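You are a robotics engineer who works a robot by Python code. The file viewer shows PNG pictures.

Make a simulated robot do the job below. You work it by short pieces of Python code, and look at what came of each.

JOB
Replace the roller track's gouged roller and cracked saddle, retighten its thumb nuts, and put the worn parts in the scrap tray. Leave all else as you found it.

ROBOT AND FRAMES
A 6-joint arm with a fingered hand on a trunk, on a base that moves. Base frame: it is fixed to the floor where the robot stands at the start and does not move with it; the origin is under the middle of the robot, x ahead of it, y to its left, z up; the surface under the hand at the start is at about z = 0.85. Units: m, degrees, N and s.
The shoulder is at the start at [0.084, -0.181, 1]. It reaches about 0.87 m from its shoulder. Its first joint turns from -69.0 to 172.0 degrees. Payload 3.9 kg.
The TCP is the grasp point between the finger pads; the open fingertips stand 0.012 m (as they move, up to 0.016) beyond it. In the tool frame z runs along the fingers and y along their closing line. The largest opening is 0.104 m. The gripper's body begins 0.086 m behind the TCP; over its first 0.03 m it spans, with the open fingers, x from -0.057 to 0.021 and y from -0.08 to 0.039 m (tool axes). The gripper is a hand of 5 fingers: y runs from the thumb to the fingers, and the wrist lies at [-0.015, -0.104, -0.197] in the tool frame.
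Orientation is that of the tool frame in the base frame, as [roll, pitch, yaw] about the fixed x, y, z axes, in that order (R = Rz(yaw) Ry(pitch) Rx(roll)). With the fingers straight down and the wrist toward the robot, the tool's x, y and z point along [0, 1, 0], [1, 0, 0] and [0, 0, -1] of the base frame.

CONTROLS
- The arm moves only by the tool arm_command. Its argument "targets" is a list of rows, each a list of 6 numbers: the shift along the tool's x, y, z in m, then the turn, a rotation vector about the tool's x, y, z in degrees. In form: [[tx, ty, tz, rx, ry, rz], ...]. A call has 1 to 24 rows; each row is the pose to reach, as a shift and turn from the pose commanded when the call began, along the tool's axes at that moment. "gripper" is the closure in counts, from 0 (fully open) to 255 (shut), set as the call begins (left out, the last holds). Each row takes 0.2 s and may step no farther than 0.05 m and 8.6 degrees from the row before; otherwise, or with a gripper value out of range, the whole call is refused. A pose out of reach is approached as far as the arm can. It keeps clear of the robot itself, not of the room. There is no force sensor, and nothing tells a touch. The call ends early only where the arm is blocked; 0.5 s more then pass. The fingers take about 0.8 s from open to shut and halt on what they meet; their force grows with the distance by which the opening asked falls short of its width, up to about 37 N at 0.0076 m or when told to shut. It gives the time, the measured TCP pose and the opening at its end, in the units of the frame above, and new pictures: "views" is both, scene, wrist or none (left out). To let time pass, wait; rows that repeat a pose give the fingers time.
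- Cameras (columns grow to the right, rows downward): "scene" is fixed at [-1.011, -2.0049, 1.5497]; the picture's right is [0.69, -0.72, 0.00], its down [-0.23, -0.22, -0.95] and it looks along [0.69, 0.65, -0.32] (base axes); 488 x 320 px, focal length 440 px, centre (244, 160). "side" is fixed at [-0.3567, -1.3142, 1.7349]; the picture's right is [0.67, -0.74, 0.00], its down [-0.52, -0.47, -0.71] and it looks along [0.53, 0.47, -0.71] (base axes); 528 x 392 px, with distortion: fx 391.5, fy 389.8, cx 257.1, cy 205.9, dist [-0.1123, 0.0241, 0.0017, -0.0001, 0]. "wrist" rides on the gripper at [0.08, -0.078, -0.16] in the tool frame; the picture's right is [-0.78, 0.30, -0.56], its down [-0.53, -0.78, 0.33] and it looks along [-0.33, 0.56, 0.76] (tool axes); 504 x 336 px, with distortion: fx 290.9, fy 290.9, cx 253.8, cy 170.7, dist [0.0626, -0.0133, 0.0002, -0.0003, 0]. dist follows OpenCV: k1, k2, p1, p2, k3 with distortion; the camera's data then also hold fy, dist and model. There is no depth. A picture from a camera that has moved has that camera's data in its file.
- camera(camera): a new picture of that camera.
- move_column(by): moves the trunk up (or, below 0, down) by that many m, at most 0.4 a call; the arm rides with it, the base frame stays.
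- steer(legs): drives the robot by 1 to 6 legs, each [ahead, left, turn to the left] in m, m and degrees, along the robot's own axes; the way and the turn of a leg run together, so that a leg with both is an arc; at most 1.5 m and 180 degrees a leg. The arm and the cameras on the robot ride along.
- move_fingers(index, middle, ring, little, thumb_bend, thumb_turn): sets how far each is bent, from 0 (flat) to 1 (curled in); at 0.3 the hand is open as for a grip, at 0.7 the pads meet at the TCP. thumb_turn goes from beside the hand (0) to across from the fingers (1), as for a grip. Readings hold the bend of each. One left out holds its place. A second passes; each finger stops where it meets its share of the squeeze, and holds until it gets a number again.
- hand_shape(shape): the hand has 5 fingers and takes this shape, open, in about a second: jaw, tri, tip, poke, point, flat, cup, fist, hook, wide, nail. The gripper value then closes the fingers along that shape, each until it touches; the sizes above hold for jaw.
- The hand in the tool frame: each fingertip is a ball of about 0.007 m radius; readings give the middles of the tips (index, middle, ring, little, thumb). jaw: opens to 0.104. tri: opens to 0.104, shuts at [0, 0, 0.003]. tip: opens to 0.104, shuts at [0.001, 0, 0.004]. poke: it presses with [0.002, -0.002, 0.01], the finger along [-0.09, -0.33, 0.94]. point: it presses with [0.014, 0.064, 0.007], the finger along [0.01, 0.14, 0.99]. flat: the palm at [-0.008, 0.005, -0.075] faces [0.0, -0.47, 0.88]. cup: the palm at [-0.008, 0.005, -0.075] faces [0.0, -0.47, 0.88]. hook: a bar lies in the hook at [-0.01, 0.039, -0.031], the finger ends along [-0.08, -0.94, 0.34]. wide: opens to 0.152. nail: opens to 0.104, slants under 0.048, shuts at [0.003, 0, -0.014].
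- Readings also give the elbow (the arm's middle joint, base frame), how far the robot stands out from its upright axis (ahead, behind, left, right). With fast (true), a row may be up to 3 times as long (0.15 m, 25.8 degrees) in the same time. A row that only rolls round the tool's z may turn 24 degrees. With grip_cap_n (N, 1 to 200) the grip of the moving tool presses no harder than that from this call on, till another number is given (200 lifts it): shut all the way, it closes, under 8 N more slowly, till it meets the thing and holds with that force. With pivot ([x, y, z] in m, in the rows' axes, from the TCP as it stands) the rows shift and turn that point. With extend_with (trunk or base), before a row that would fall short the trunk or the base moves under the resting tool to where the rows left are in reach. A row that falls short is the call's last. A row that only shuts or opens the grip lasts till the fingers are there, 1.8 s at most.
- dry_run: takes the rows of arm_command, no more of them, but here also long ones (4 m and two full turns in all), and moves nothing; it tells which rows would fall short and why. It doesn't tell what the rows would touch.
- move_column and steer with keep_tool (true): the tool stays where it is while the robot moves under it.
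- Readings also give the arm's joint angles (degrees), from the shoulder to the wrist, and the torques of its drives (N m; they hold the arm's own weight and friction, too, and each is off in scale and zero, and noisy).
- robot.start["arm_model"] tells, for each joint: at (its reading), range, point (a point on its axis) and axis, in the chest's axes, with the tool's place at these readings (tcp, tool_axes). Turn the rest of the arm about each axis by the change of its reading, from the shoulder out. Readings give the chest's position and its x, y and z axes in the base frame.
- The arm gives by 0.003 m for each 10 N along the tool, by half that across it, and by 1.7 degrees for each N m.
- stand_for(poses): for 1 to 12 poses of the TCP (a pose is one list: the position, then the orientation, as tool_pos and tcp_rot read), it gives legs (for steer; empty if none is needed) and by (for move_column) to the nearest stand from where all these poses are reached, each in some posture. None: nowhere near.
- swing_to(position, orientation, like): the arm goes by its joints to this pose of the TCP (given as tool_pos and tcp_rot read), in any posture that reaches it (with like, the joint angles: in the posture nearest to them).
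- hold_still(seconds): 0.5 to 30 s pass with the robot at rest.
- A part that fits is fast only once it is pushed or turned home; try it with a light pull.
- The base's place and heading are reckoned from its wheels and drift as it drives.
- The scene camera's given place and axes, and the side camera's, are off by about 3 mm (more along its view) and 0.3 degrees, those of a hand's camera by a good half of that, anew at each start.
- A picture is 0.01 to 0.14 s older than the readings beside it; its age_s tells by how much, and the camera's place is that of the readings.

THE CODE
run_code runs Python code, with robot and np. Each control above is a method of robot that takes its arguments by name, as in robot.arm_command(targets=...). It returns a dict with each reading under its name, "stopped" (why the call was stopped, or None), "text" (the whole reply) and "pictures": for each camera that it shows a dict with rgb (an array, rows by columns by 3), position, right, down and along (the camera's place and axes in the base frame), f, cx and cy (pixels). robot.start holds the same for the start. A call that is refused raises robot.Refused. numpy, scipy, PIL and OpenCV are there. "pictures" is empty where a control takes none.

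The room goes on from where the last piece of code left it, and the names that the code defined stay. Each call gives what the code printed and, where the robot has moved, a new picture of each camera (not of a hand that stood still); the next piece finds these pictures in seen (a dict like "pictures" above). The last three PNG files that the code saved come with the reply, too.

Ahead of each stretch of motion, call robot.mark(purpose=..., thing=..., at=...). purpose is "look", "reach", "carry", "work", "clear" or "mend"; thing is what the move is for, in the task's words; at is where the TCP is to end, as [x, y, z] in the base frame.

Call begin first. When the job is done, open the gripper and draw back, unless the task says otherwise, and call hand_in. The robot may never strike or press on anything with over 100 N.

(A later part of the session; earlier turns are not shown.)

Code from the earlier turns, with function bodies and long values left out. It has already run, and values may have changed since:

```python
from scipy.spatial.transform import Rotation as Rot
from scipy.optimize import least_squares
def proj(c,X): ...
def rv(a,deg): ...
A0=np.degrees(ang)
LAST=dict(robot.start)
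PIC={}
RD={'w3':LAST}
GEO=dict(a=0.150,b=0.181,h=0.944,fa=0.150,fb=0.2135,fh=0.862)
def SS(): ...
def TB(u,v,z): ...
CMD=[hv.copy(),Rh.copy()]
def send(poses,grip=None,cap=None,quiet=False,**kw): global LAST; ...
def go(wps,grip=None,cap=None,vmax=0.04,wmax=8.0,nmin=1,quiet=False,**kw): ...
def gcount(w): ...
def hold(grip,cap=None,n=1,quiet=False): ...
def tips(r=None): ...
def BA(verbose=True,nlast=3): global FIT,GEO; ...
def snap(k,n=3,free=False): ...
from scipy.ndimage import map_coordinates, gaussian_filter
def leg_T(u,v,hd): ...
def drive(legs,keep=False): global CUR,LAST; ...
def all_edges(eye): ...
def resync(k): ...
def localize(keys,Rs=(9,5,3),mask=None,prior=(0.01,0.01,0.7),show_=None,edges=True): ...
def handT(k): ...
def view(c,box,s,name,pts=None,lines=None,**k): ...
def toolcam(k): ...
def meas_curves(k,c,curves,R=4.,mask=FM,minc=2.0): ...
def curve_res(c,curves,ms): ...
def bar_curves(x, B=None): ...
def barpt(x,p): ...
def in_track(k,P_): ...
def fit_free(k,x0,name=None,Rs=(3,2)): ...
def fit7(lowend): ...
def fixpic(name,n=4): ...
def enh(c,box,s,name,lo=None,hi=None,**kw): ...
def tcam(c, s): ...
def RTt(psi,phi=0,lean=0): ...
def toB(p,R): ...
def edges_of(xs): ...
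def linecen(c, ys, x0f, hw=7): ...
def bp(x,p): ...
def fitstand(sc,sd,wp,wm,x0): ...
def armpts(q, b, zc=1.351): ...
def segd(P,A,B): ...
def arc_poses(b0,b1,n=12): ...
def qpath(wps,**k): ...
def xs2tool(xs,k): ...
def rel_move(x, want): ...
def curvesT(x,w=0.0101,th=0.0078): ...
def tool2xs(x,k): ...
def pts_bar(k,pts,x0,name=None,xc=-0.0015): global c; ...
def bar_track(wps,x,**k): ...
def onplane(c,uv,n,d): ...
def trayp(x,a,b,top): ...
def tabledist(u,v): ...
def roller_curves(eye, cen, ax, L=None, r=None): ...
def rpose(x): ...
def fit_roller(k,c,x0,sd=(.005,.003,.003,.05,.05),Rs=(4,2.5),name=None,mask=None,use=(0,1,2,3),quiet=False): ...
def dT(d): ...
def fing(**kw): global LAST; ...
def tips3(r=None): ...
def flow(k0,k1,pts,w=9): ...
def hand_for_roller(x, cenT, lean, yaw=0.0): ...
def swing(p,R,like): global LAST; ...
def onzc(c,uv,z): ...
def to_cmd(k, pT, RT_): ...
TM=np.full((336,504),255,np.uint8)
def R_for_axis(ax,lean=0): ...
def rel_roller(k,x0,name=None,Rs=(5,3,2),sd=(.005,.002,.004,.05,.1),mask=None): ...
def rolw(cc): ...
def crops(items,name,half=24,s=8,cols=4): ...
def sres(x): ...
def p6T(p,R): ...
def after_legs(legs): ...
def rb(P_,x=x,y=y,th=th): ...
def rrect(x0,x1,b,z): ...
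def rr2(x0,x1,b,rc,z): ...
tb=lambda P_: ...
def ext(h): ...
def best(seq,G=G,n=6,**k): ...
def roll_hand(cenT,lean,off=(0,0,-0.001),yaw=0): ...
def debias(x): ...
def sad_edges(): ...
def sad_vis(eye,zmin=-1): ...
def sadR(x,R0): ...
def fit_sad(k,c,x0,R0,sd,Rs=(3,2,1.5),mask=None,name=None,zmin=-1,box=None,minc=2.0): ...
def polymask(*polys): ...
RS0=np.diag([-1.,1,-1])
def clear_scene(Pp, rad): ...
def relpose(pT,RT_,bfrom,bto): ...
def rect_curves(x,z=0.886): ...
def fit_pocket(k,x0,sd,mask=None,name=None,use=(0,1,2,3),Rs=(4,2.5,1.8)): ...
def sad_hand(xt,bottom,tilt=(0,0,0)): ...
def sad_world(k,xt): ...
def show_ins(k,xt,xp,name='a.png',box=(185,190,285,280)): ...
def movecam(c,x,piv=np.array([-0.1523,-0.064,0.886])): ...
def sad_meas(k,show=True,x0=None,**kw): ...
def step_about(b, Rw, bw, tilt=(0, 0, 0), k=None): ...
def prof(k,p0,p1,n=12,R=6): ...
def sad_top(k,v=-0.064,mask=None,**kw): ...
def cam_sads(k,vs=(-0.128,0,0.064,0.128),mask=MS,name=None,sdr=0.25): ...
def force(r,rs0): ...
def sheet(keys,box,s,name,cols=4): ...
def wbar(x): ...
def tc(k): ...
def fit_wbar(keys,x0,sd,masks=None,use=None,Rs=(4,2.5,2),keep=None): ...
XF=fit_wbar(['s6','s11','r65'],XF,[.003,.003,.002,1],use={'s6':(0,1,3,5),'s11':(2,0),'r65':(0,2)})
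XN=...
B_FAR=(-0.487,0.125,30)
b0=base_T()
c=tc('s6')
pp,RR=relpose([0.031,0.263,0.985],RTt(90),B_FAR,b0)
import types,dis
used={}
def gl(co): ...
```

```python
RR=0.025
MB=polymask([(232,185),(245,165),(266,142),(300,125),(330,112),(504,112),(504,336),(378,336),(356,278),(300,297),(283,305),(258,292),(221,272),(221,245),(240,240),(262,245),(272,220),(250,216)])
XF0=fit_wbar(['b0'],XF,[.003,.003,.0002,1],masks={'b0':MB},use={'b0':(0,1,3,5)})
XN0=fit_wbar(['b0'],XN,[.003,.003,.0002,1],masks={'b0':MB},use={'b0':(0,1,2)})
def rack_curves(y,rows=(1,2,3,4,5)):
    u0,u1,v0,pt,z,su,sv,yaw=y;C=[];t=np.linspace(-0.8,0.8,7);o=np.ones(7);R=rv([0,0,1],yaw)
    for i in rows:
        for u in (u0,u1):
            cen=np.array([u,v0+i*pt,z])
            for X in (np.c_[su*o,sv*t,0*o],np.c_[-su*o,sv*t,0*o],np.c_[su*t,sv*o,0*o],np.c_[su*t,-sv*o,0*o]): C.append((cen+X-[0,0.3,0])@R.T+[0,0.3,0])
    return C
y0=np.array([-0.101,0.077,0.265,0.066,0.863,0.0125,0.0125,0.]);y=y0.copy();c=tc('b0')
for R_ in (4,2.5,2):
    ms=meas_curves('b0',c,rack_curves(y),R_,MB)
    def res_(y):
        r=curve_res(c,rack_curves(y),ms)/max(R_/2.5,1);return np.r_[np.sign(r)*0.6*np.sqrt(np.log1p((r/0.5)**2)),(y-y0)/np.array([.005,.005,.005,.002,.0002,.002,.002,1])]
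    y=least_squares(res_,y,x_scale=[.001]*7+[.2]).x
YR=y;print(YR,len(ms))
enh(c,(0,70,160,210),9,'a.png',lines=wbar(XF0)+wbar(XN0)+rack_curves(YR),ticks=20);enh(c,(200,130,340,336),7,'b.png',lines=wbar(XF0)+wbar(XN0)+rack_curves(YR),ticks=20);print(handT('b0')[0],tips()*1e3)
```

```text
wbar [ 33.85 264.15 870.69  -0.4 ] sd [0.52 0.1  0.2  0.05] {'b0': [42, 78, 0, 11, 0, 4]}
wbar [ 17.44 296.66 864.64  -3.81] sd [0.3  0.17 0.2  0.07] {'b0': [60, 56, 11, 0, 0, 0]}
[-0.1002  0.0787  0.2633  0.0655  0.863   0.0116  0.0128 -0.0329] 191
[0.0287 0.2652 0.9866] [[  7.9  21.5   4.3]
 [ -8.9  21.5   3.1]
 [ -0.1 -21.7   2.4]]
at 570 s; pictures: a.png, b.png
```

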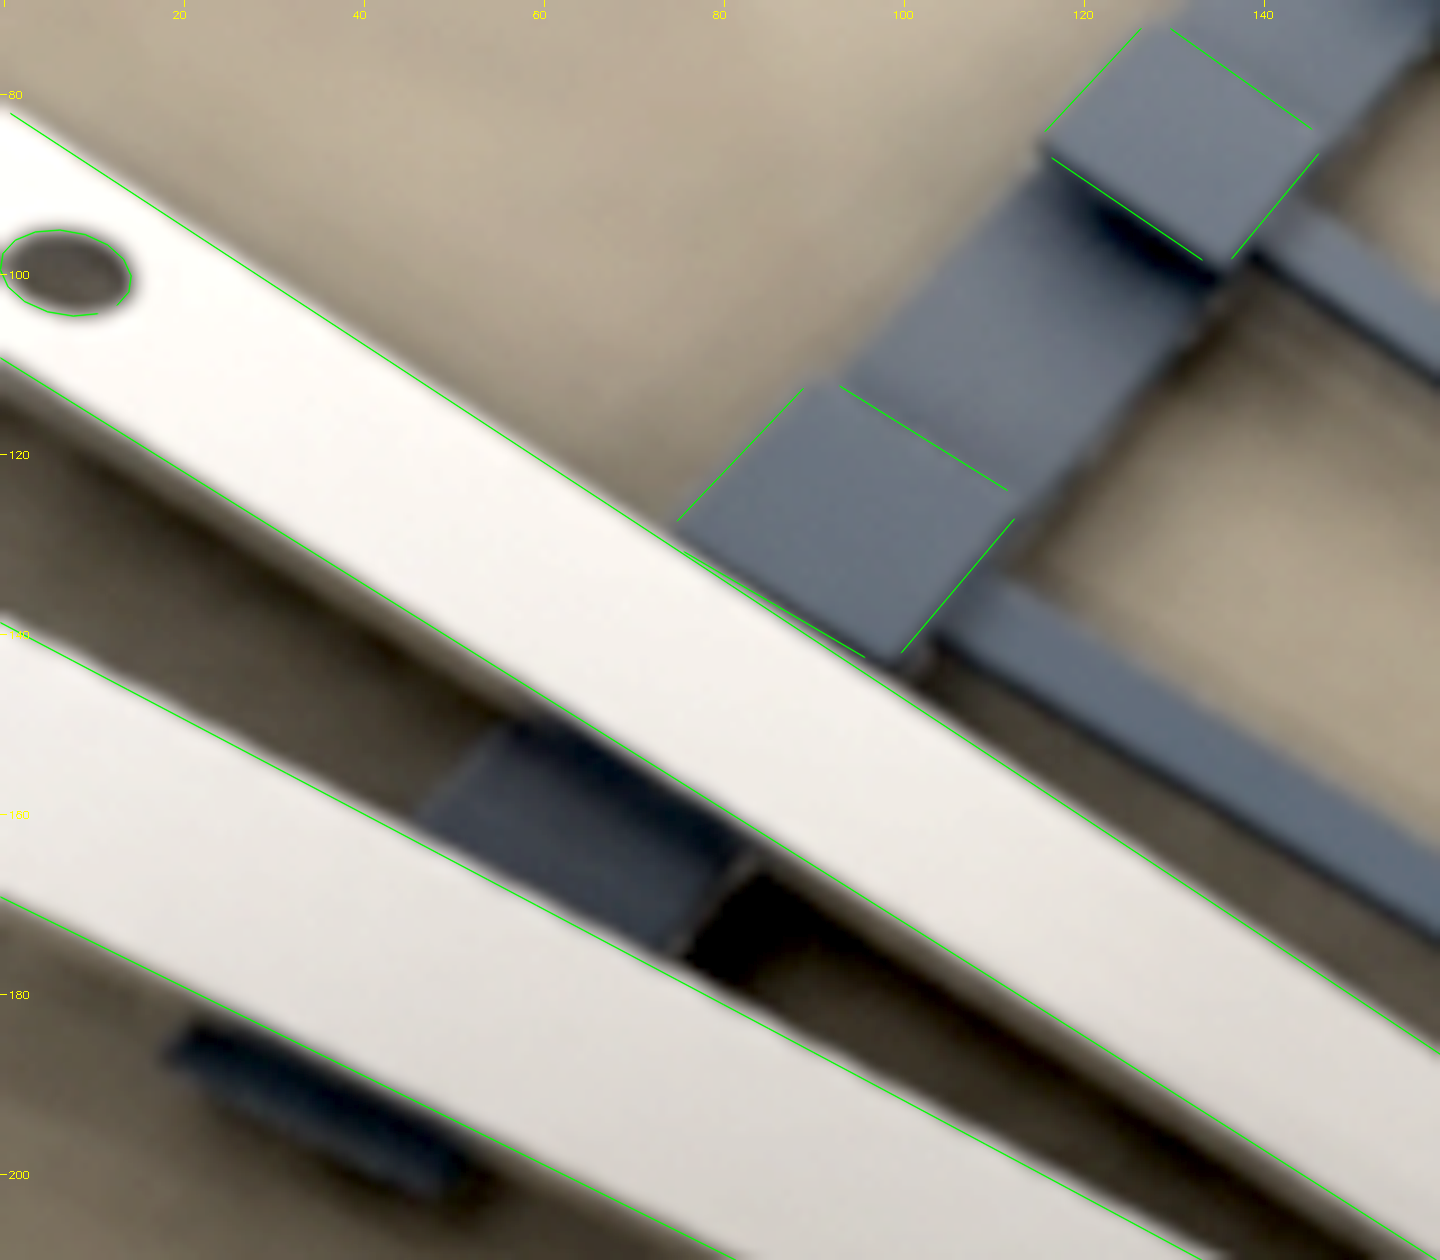

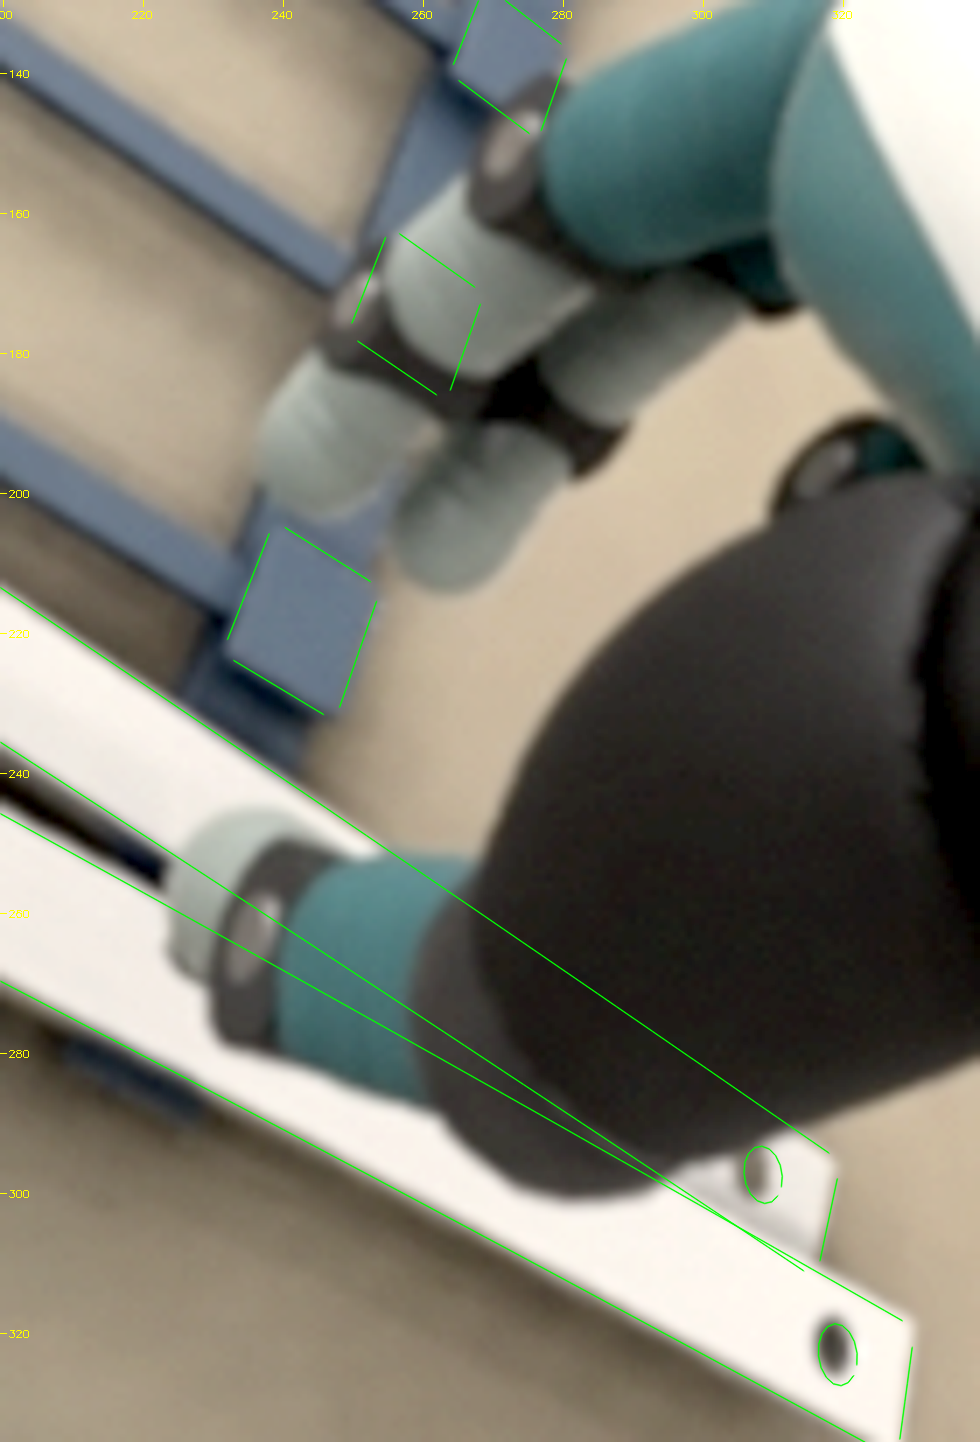

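```python
XF=np.array([0.0328,0.26415,0.8707,-0.4]);XN=XN0.copy()
def cam_fit(k,L,mask,Rs=(4,2.5,2),piv=None,sdr=0.15,sdp=0.003,quiet=False):
    c0=tc(k);x=np.zeros(6);piv=handT(k)[0] if piv is None else piv
    for R_ in Rs:
        ms=meas_curves(k,movecam(c0,x,piv),L,R_,mask,2.0)
        def res(x):
            r=curve_res(movecam(c0,x,piv),L,ms)/max(R_/2,1);return np.r_[np.sign(r)*0.6*np.sqrt(np.log1p((r/0.5)**2)),x/np.array([sdp]*3+[sdr]*3)]
        f=least_squares(res,x,x_scale=[.001]*3+[1]*3);x=f.x
    s=np.sqrt(np.diag(np.linalg.inv(f.jac.T@f.jac)))
    if not quiet: print('cam',np.round(x[:3]*1e3,2),np.round(x[3:],2),'sd',np.round(s[:3]*1e3,2),np.round(s[3:],2),len(ms))
    ph,Rh=handT(k);R=Rot.from_rotvec(x[3:],degrees=True).as_matrix()
    return movecam(c0,x,piv),piv+R@(ph-piv)+x[:3],R@Rh
def cmd_for(ph,Rh,pT,RT_):
    # commanded pose that brings the hand, now truly at (ph,Rh), to this track pose
    Rz=rv([0,0,1],A0+SS()[2]);return CMD[0]+Rz@(np.array(pT)-ph),Rz@RT_@Rh.T@Rz.T@CMD[1]
RB_=RTt(89.6,0,-2)
ph,Rh=handT('b0');p,R=cmd_for(ph,Rh,[0.0228,0.2603,0.893],RB_)
go([(p,R)],vmax=0.03);snap('b1',n=4,free=True)
c1,ph,Rh=cam_fit('b1',wbar(XF)[:2]+wbar(XN)[:2]+rack_curves(YR),MB);print(ph,Rh,tips()*1e3)
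view(c1,(0,0,400,336),4,'a.png',lines=wbar(XF)+wbar(XN)+rack_curves(YR),ticks=20)
```

```text
t 571.5 stop None dp mm [-0.4  0.7  4.4] dr [0.4 0.2 0.2] w 0.0268 at [0.0221 0.261  0.8958]
cam [ 0.04 -0.57  2.03] [0.01 0.1  0.07] sd [0.25 0.22 0.51] [0.1  0.09 0.06] 297
[0.0229 0.26   0.896 ] [[-1.      0.0028 -0.0018]
 [ 0.0028  0.9994  0.0344]
 [ 0.0019  0.0344 -0.9994]] [[  7.9  21.5   4.3]
 [ -8.9  21.5   3.1]
 [ -0.1 -21.7   2.4]]
at 572 s; pictures: scene, wrist, side, a.png
```

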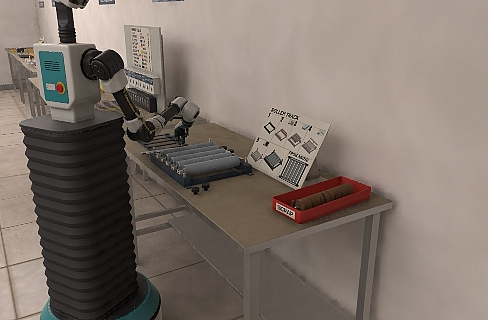

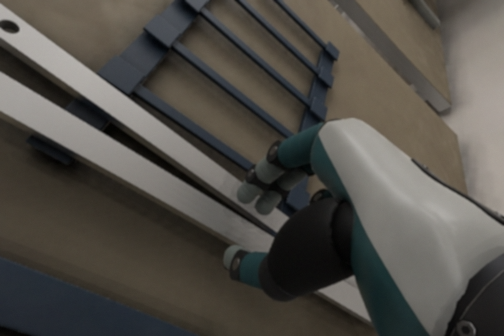

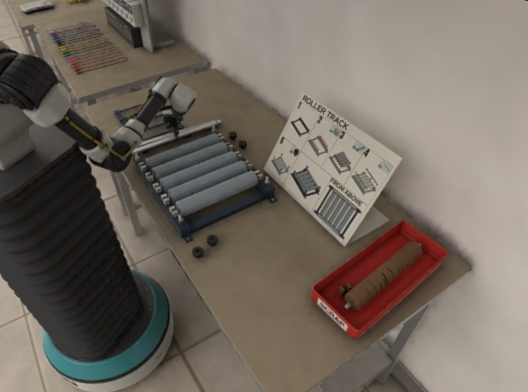

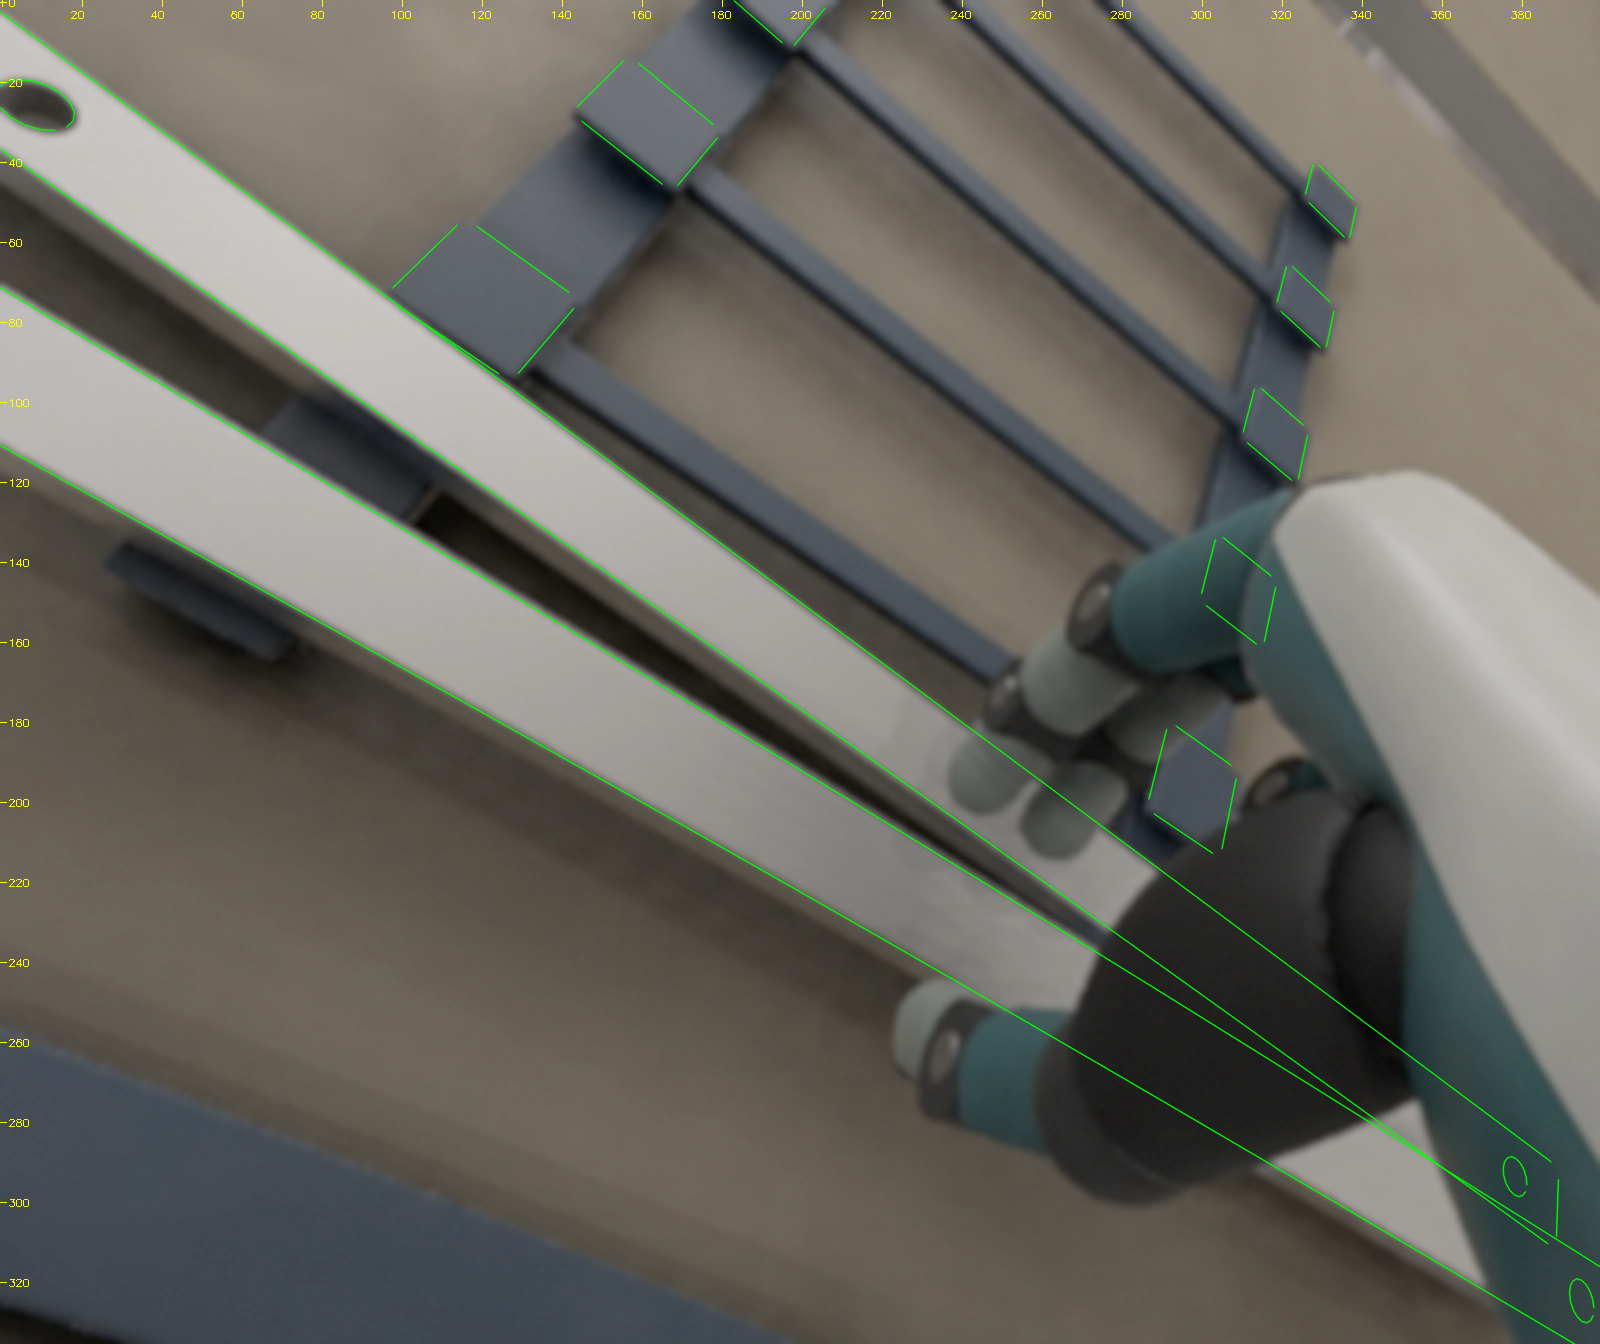

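```python
RB_=RTt(89.6,0,-2)
ps=[cmd_for(ph,Rh,w,RB_) for w in ([0.0228,0.2603,0.888],[0.0228,0.2603,0.880],[0.0228,0.2600,0.8762],[0.0228,0.2580,0.8745],[0.0228,0.2560,0.8722],[0.0228,0.2556,0.8705])]
send(ps);snap('b2',n=4,free=False)
c1,ph,Rh=cam_fit('b2',wbar(XN)[:3]+rack_curves(YR),MB);print(ph,Rh,tips()*1e3,force(LAST,[RD['b1']])[0])
def wbar_in(k,c,x0,sd,use=(0,1),mask=None,Rs=(5,3,2)):
    x=np.array(x0,float)
    for R_ in Rs:
        ms=[m for m in meas_curves(k,c,wbar(x),R_,MB if mask is None else mask) if m[0] in use]
        def res(x):
            r=curve_res(c,wbar(x),ms)/max(R_/2.5,1);return np.r_[np.sign(r)*0.6*np.sqrt(np.log1p((r/0.5)**2)),(x-x0)/np.array(sd)]
        x=least_squares(res,x,x_scale=[.001]*3+[.2]).x
    print('wbar',np.round(x*[1e3,1e3,1e3,1],2),len(ms));return x
XF2=wbar_in('b2',c1,XF+[0,-0.004,0,0],[1e-5,.004,.0001,1])
view(c1,(0,0,400,336),4,'a.png',lines=wbar(XF2)+wbar(XN)+rack_curves(YR),ticks=20)
```

```text
t 573.1 stop None dp mm [-1.   0.5  4.8] dr [0.4 0.3 0.1] w 0.0267 at [0.0215 0.2562 0.8707]
cam [ 0.6   0.87 -1.36] [ 0.07 -0.11 -0.05] sd [0.27 0.39 0.54] [0.09 0.11 0.08] 182
[0.0227 0.2571 0.8695] [[-0.9999  0.0115  0.0007]
 [ 0.0115  0.9992  0.0389]
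 [-0.0002  0.0389 -0.9992]] [[  8.5  22.5   3.6]
 [ -9.4  20.8   4.1]
 [ -0.1 -21.7   2.4]] [-0.5 -0.5  4.1]
wbar [ 32.8  261.72 870.72   0.04] 75
at 573 s; pictures: scene, wrist, side, a.png
```

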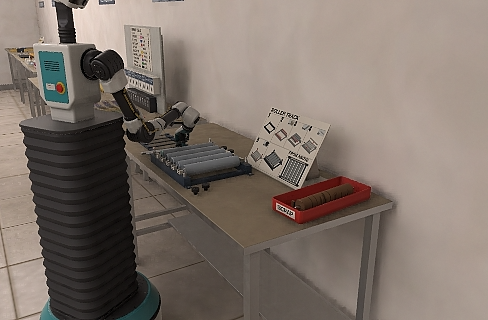

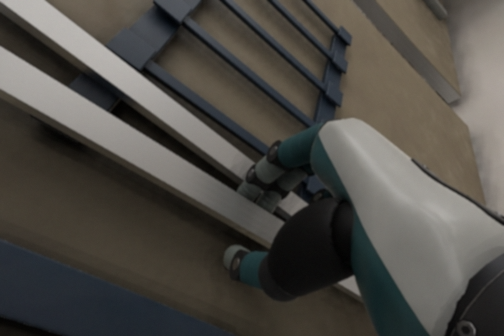

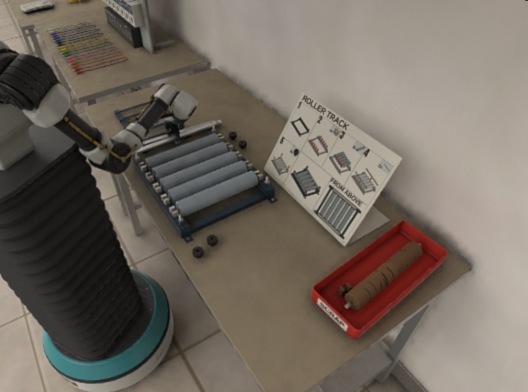

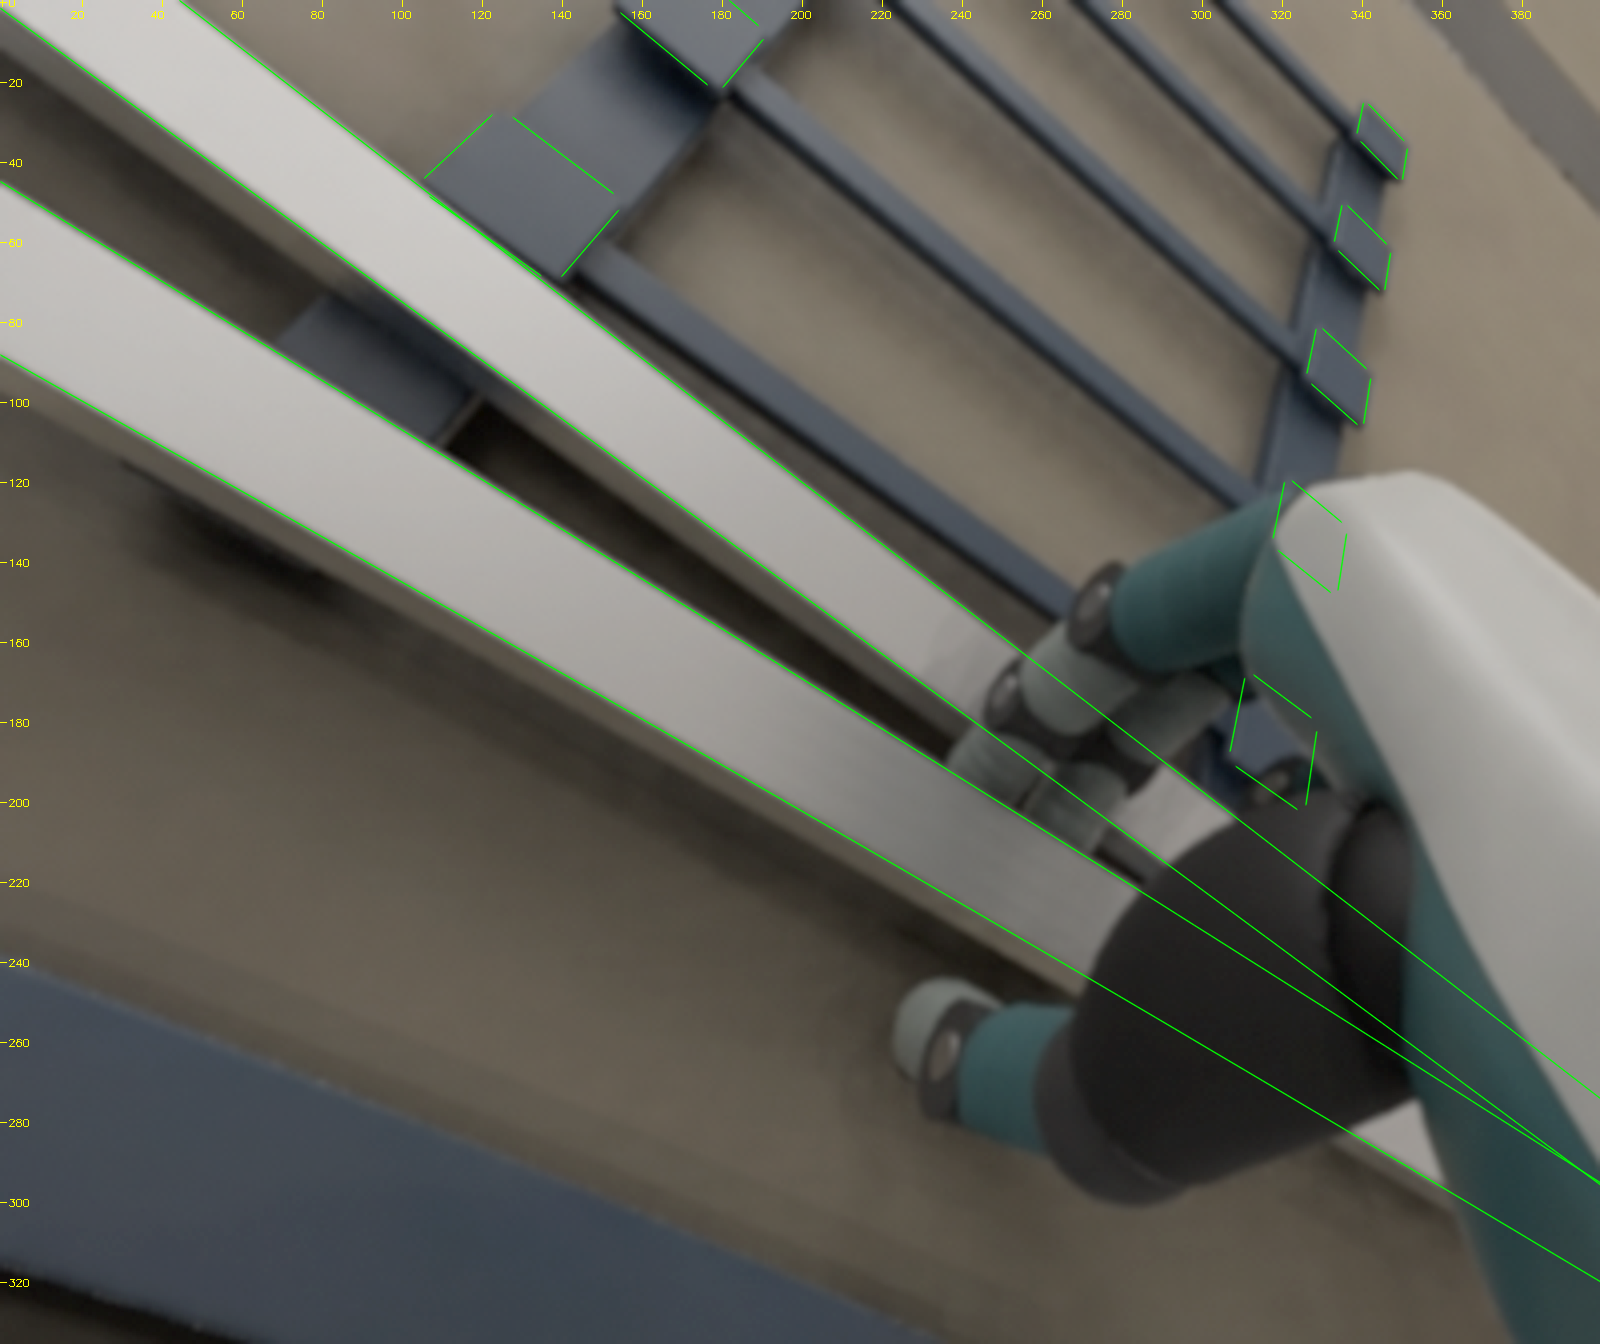

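```python
hold(255,12,n=2);snap('b3',n=4,free=False)
c1,ph,Rh=cam_fit('b3',wbar(XN)[:3]+rack_curves(YR),MB);print(ph,Rh,tips()*1e3,force(LAST,[RD['b1']])[0])
MB2=polymask([(232,190),(245,168),(266,145),(300,125),(330,112),(504,112),(504,336),(378,336),(356,278),(300,297),(283,305),(258,292),(221,268),(221,238),(240,230),(266,240),(274,222),(250,210)])
XF3=wbar_in('b3',c1,XF2+[0,-0.004,0,0],[1e-5,.004,.0001,1],mask=MB2)
def to_tool(xw,ph,Rh):
    Rw=rv([0,0,1],xw[3])@RS0;return np.r_[Rh.T@(xw[:3]-ph),Rot.from_matrix(Rh.T@Rw).as_euler('xyz',degrees=True)]
xb0=to_tool(XF3,ph,Rh);print('in hand',np.round(xb0*[1e3,1e3,1e3,1,1,1],2))
xb0f=fit_free('b3',xb0,'a.png')
```

```text
t 574.7 stop None dp mm [-0.4  0.3  2.7] dr [ 0.4  0.4 -0. ] w 0.0166 at [0.0222 0.2562 0.8686]
cam [ 0.07  1.14 -0.69] [ 0.06 -0.11 -0.05] sd [0.27 0.38 0.52] [0.09 0.11 0.08] 178
[0.0228 0.2575 0.8678] [[-0.9999  0.0126 -0.001 ]
 [ 0.0125  0.9992  0.0373]
 [ 0.0015  0.0373 -0.9993]] [[  8.8  15.2   3.2]
 [ -7.9  17.2   2.5]
 [  0.3 -13.5   3.2]] [ 0.2  1.4 -0.4]
wbar [ 32.8  259.22 870.73   1.91] 69
in hand [-10.     2.    -2.87   2.14   0.01  -2.63]
bar [-10.01   1.13  -5.07   3.1   -0.72  -2.37] sd [9.99 0.97 2.03 0.79 1.06 0.46] n 103
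at 575 s; pictures: scene, wrist, side, a.png
```

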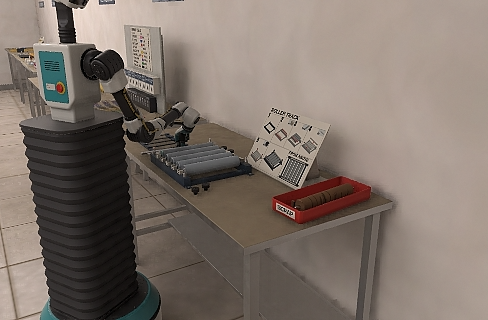

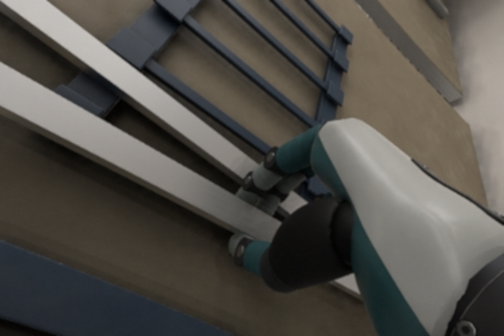

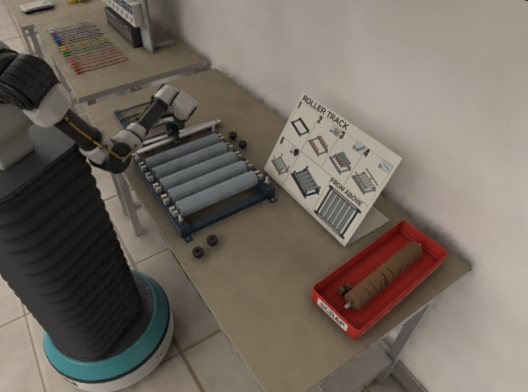

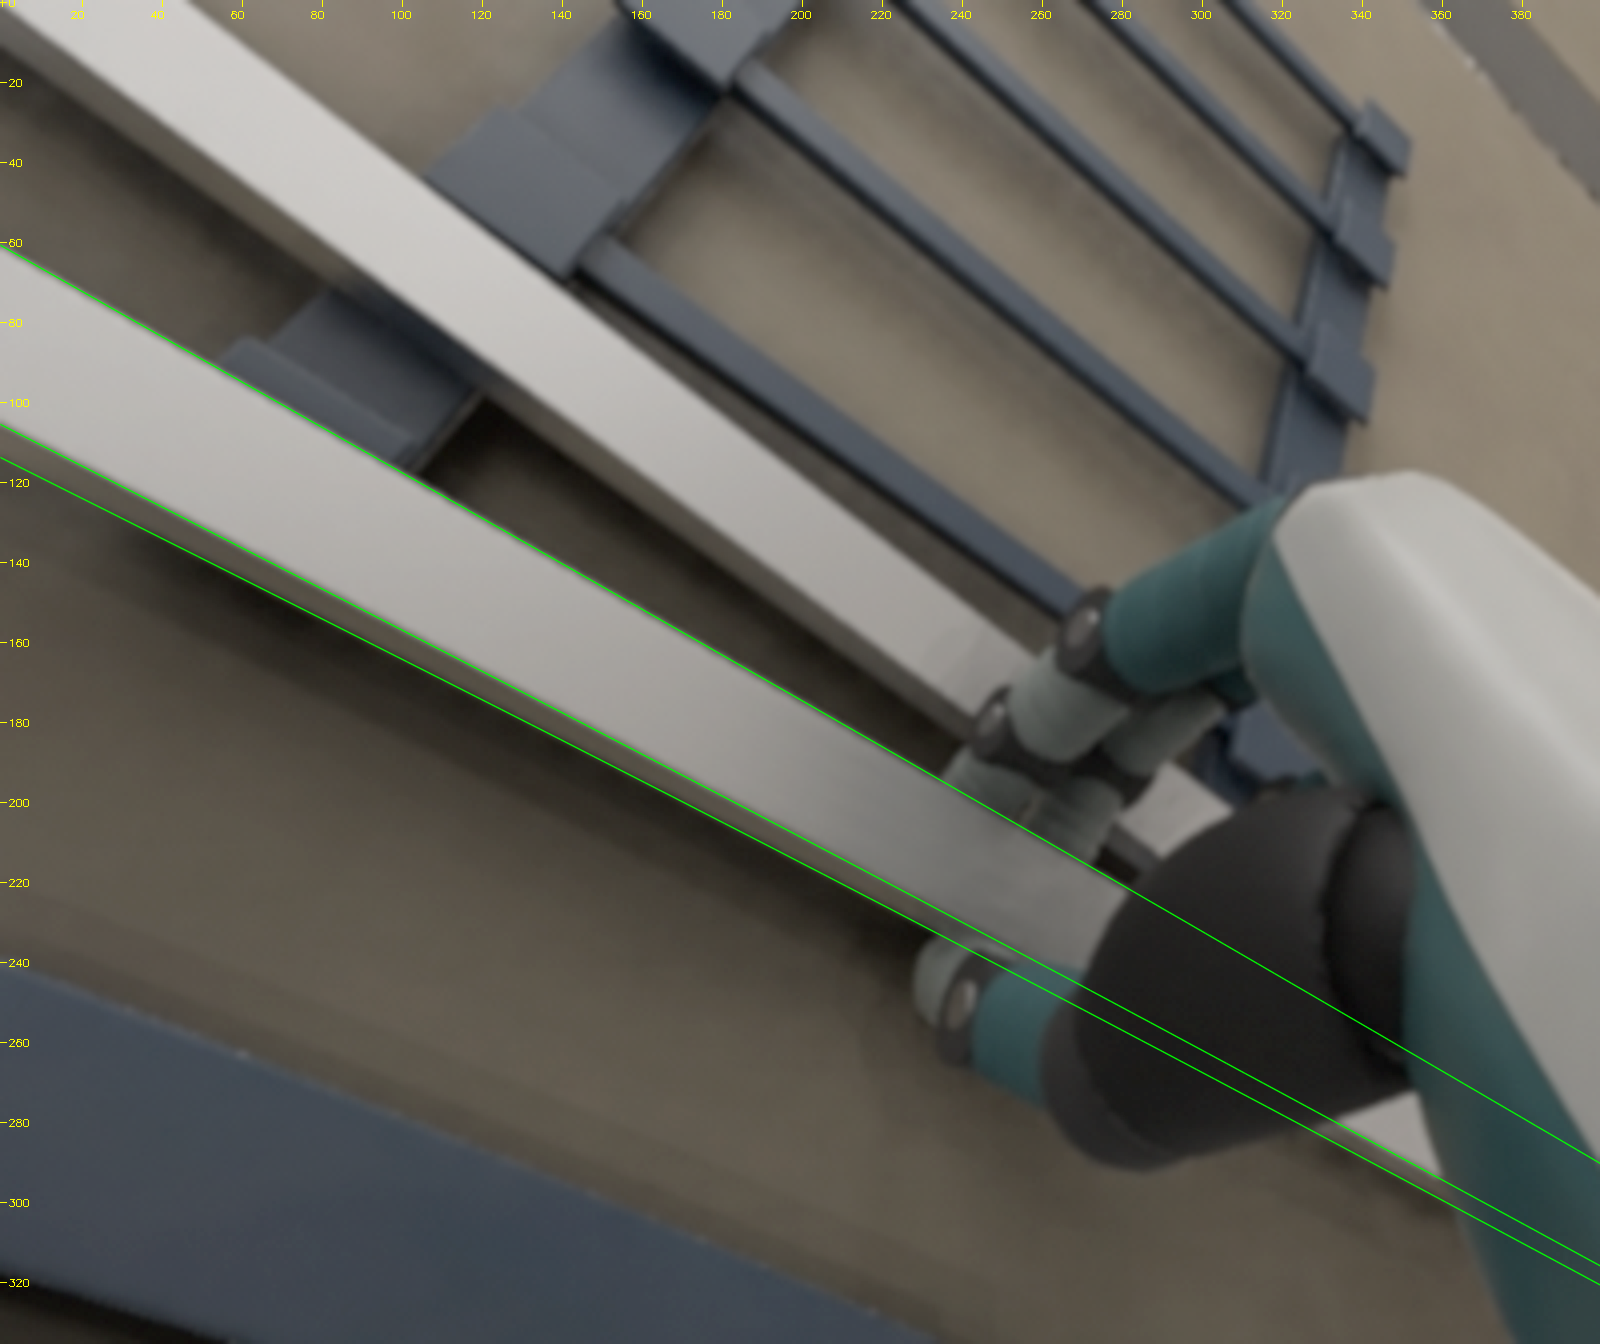

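```python
robot.mark(purpose='carry',thing='far keeper bar',at=TB(0.1523,0.01,0.929).tolist())
p0=CMD[0].copy();R0_=CMD[1].copy()
send([(p0+[0,0,d],R0_) for d in (0.004,0.010,0.016)]);snap('b4',n=2,free=True)
xb1f=fit_free('b4',xb0f,'a.png');print(tips()*1e3,LAST['grip_width'])
print(np.round(in_track('b4',[barpt(xb1f,[s*0.194,0,0.008]) for s in (1,-1)]),4))
```

```text
t 575.8 stop None dp mm [-1.8 -0.   2.8] dr [ 0.3  0.4 -0.1] w 0.0157 at [0.0209 0.2555 0.8847]
bar [-10.05   2.24  -0.97   4.49  -0.59  -2.38] sd [9.99 1.46 3.27 1.99 1.99 0.84] n 43
[[  8.8  15.2   3.2]
 [ -8.1  17.    4.5]
 [ -1.2 -14.2   2.4]] 0.0157
[[-0.1617  0.2515  0.8748]
 [ 0.2261  0.2629  0.8789]]
at 576 s; pictures: scene, wrist, side, a.png
```

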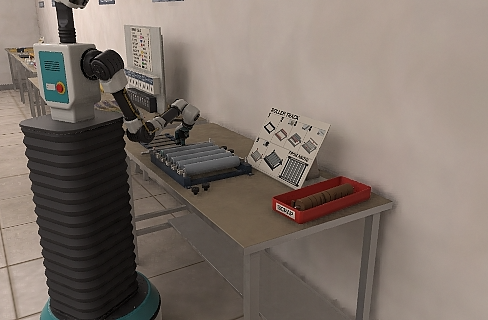

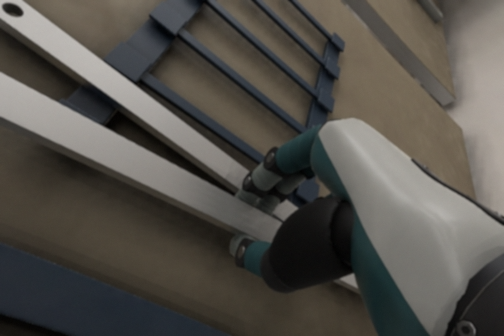

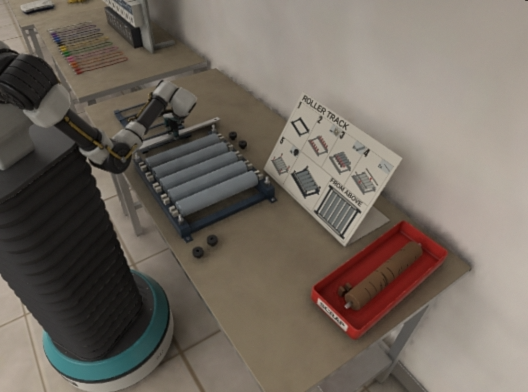

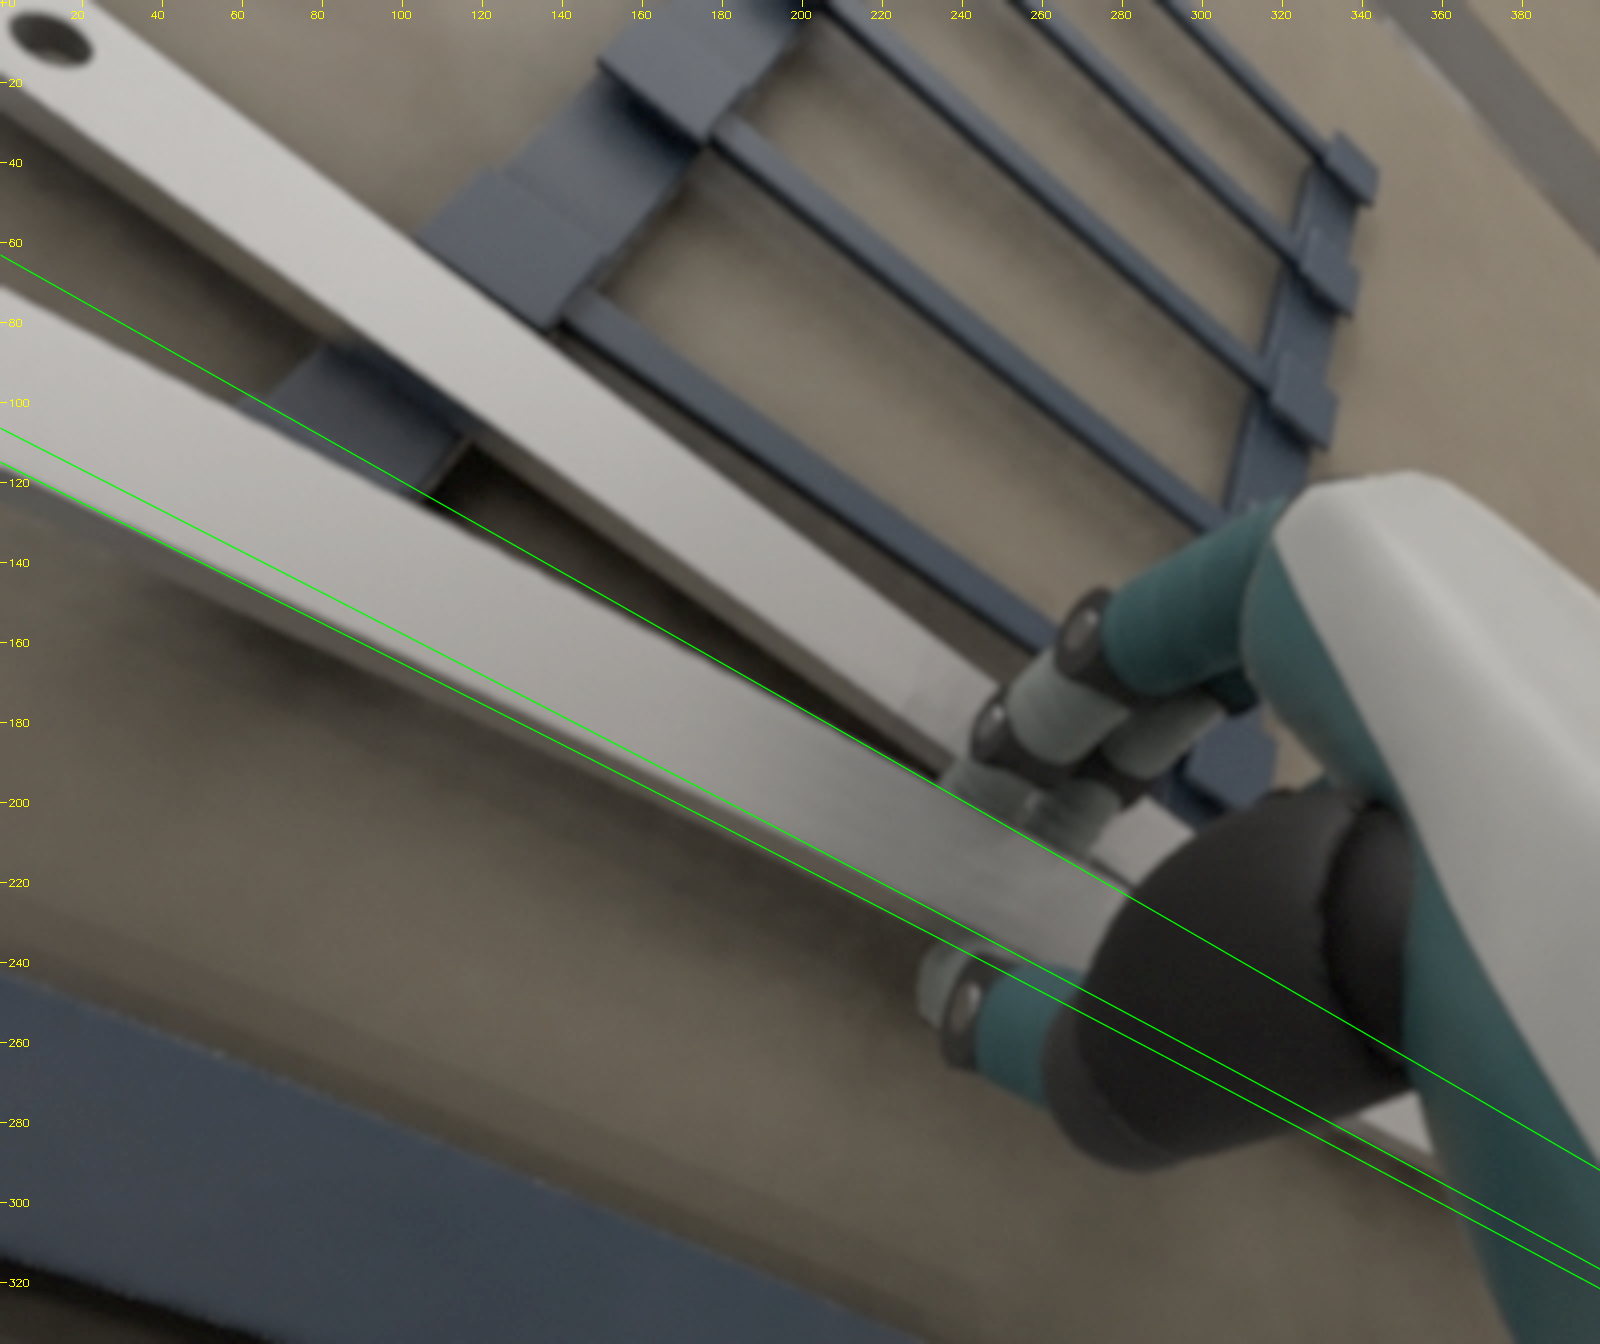

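```python
def bar_fit(k,x0,name=None,sd=(1e-5,.002,.0012,2.5,3,3),mask=None,search=True,quiet=False):
    c=toolcam(k);x0=np.array(x0,float);x=x0.copy();mask=MB2 if mask is None else mask;sc=[0.001]*3+[0.3]*3
    cur=lambda x:bar_curves(x)[:3]
    if search:
        g=gaussian_filter(np.log(PIC[k]['rgb'].astype(float).mean(2)+25),0.7);bestv=-9
        for dy in np.arange(-0.002,0.0021,0.0005):
            for dyaw in np.arange(-4,4.01,0.15):
                xx=x0+[0,dy,0,0,0,dyaw];s_=0
                for j,X in enumerate(cur(xx)[:2]):
                    X=X[(X[:,0]>0.015)&(X[:,0]<0.14)];p_=proj(c,X);nn=np.array([-0.47,0.88])*(1 if j==0 else -1)
                    f_=lambda q:map_coordinates(g,[q[:,1],q[:,0]],order=1,mode='nearest')
                    s_+=np.mean(np.clip(f_(p_+1.5*nn)-f_(p_-1.5*nn),-0.2,0.4))
                if s_>bestv: bestv=s_;x=xx
    for R_ in (3,2,2):
        ms=meas_curves(k,c,cur(x),R_,mask)
        def res(x):
            r=curve_res(c,cur(x),ms);return np.r_[np.sign(r)*0.9*np.sqrt(np.log1p((r/0.35)**2)),(x-x0)/np.array(sd)]
        f=least_squares(res,x,x_scale=sc);x=f.x
    if not quiet: print(k,'bar',np.round(x*[1e3,1e3,1e3,1,1,1],2),'sd',np.round(np.sqrt(np.diag(np.linalg.inv(f.jac.T@f.jac)))*[1e3,1e3,1e3,1,1,1],2),np.bincount([m[0] for m in ms],minlength=3),'med',np.round(np.median(np.abs(curve_res(c,cur(x),ms))),2))
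    if name: view(c,(0,0,400,336),4,name,lines=cur(x),ticks=20)
    return x
xb0f=bar_fit('b3',xb0);xb1f=bar_fit('b4',xb0,'a.png')
print(np.round(in_track('b4',[barpt(xb1f,[s*0.194,0,0.008]) for s in (1,-1)]),4))
SDp=fixpic('side');cS=tcam(SDp,FIT['S'][0]);ph,Rh=handT('b4')
enh(cS,(115,105,235,165),12,'b.png',lines=[ph+X@Rh.T for X in bar_curves(xb1f)[:3]])
```

```text
b3 bar [-10.     1.46  -4.27   3.03  -0.37  -2.51] sd [0.01 0.33 0.76 0.38 0.43 0.19] [31 35 38] med 0.09
b4 bar [-10.     1.87  -4.08   4.84   1.28  -5.1 ] sd [0.01 0.32 0.76 0.39 0.45 0.19] [31 32 32] med 0.07
[[-0.1614  0.2416  0.8839]
 [ 0.2253  0.2718  0.876 ]]
at 576 s; pictures: a.png, b.png
```

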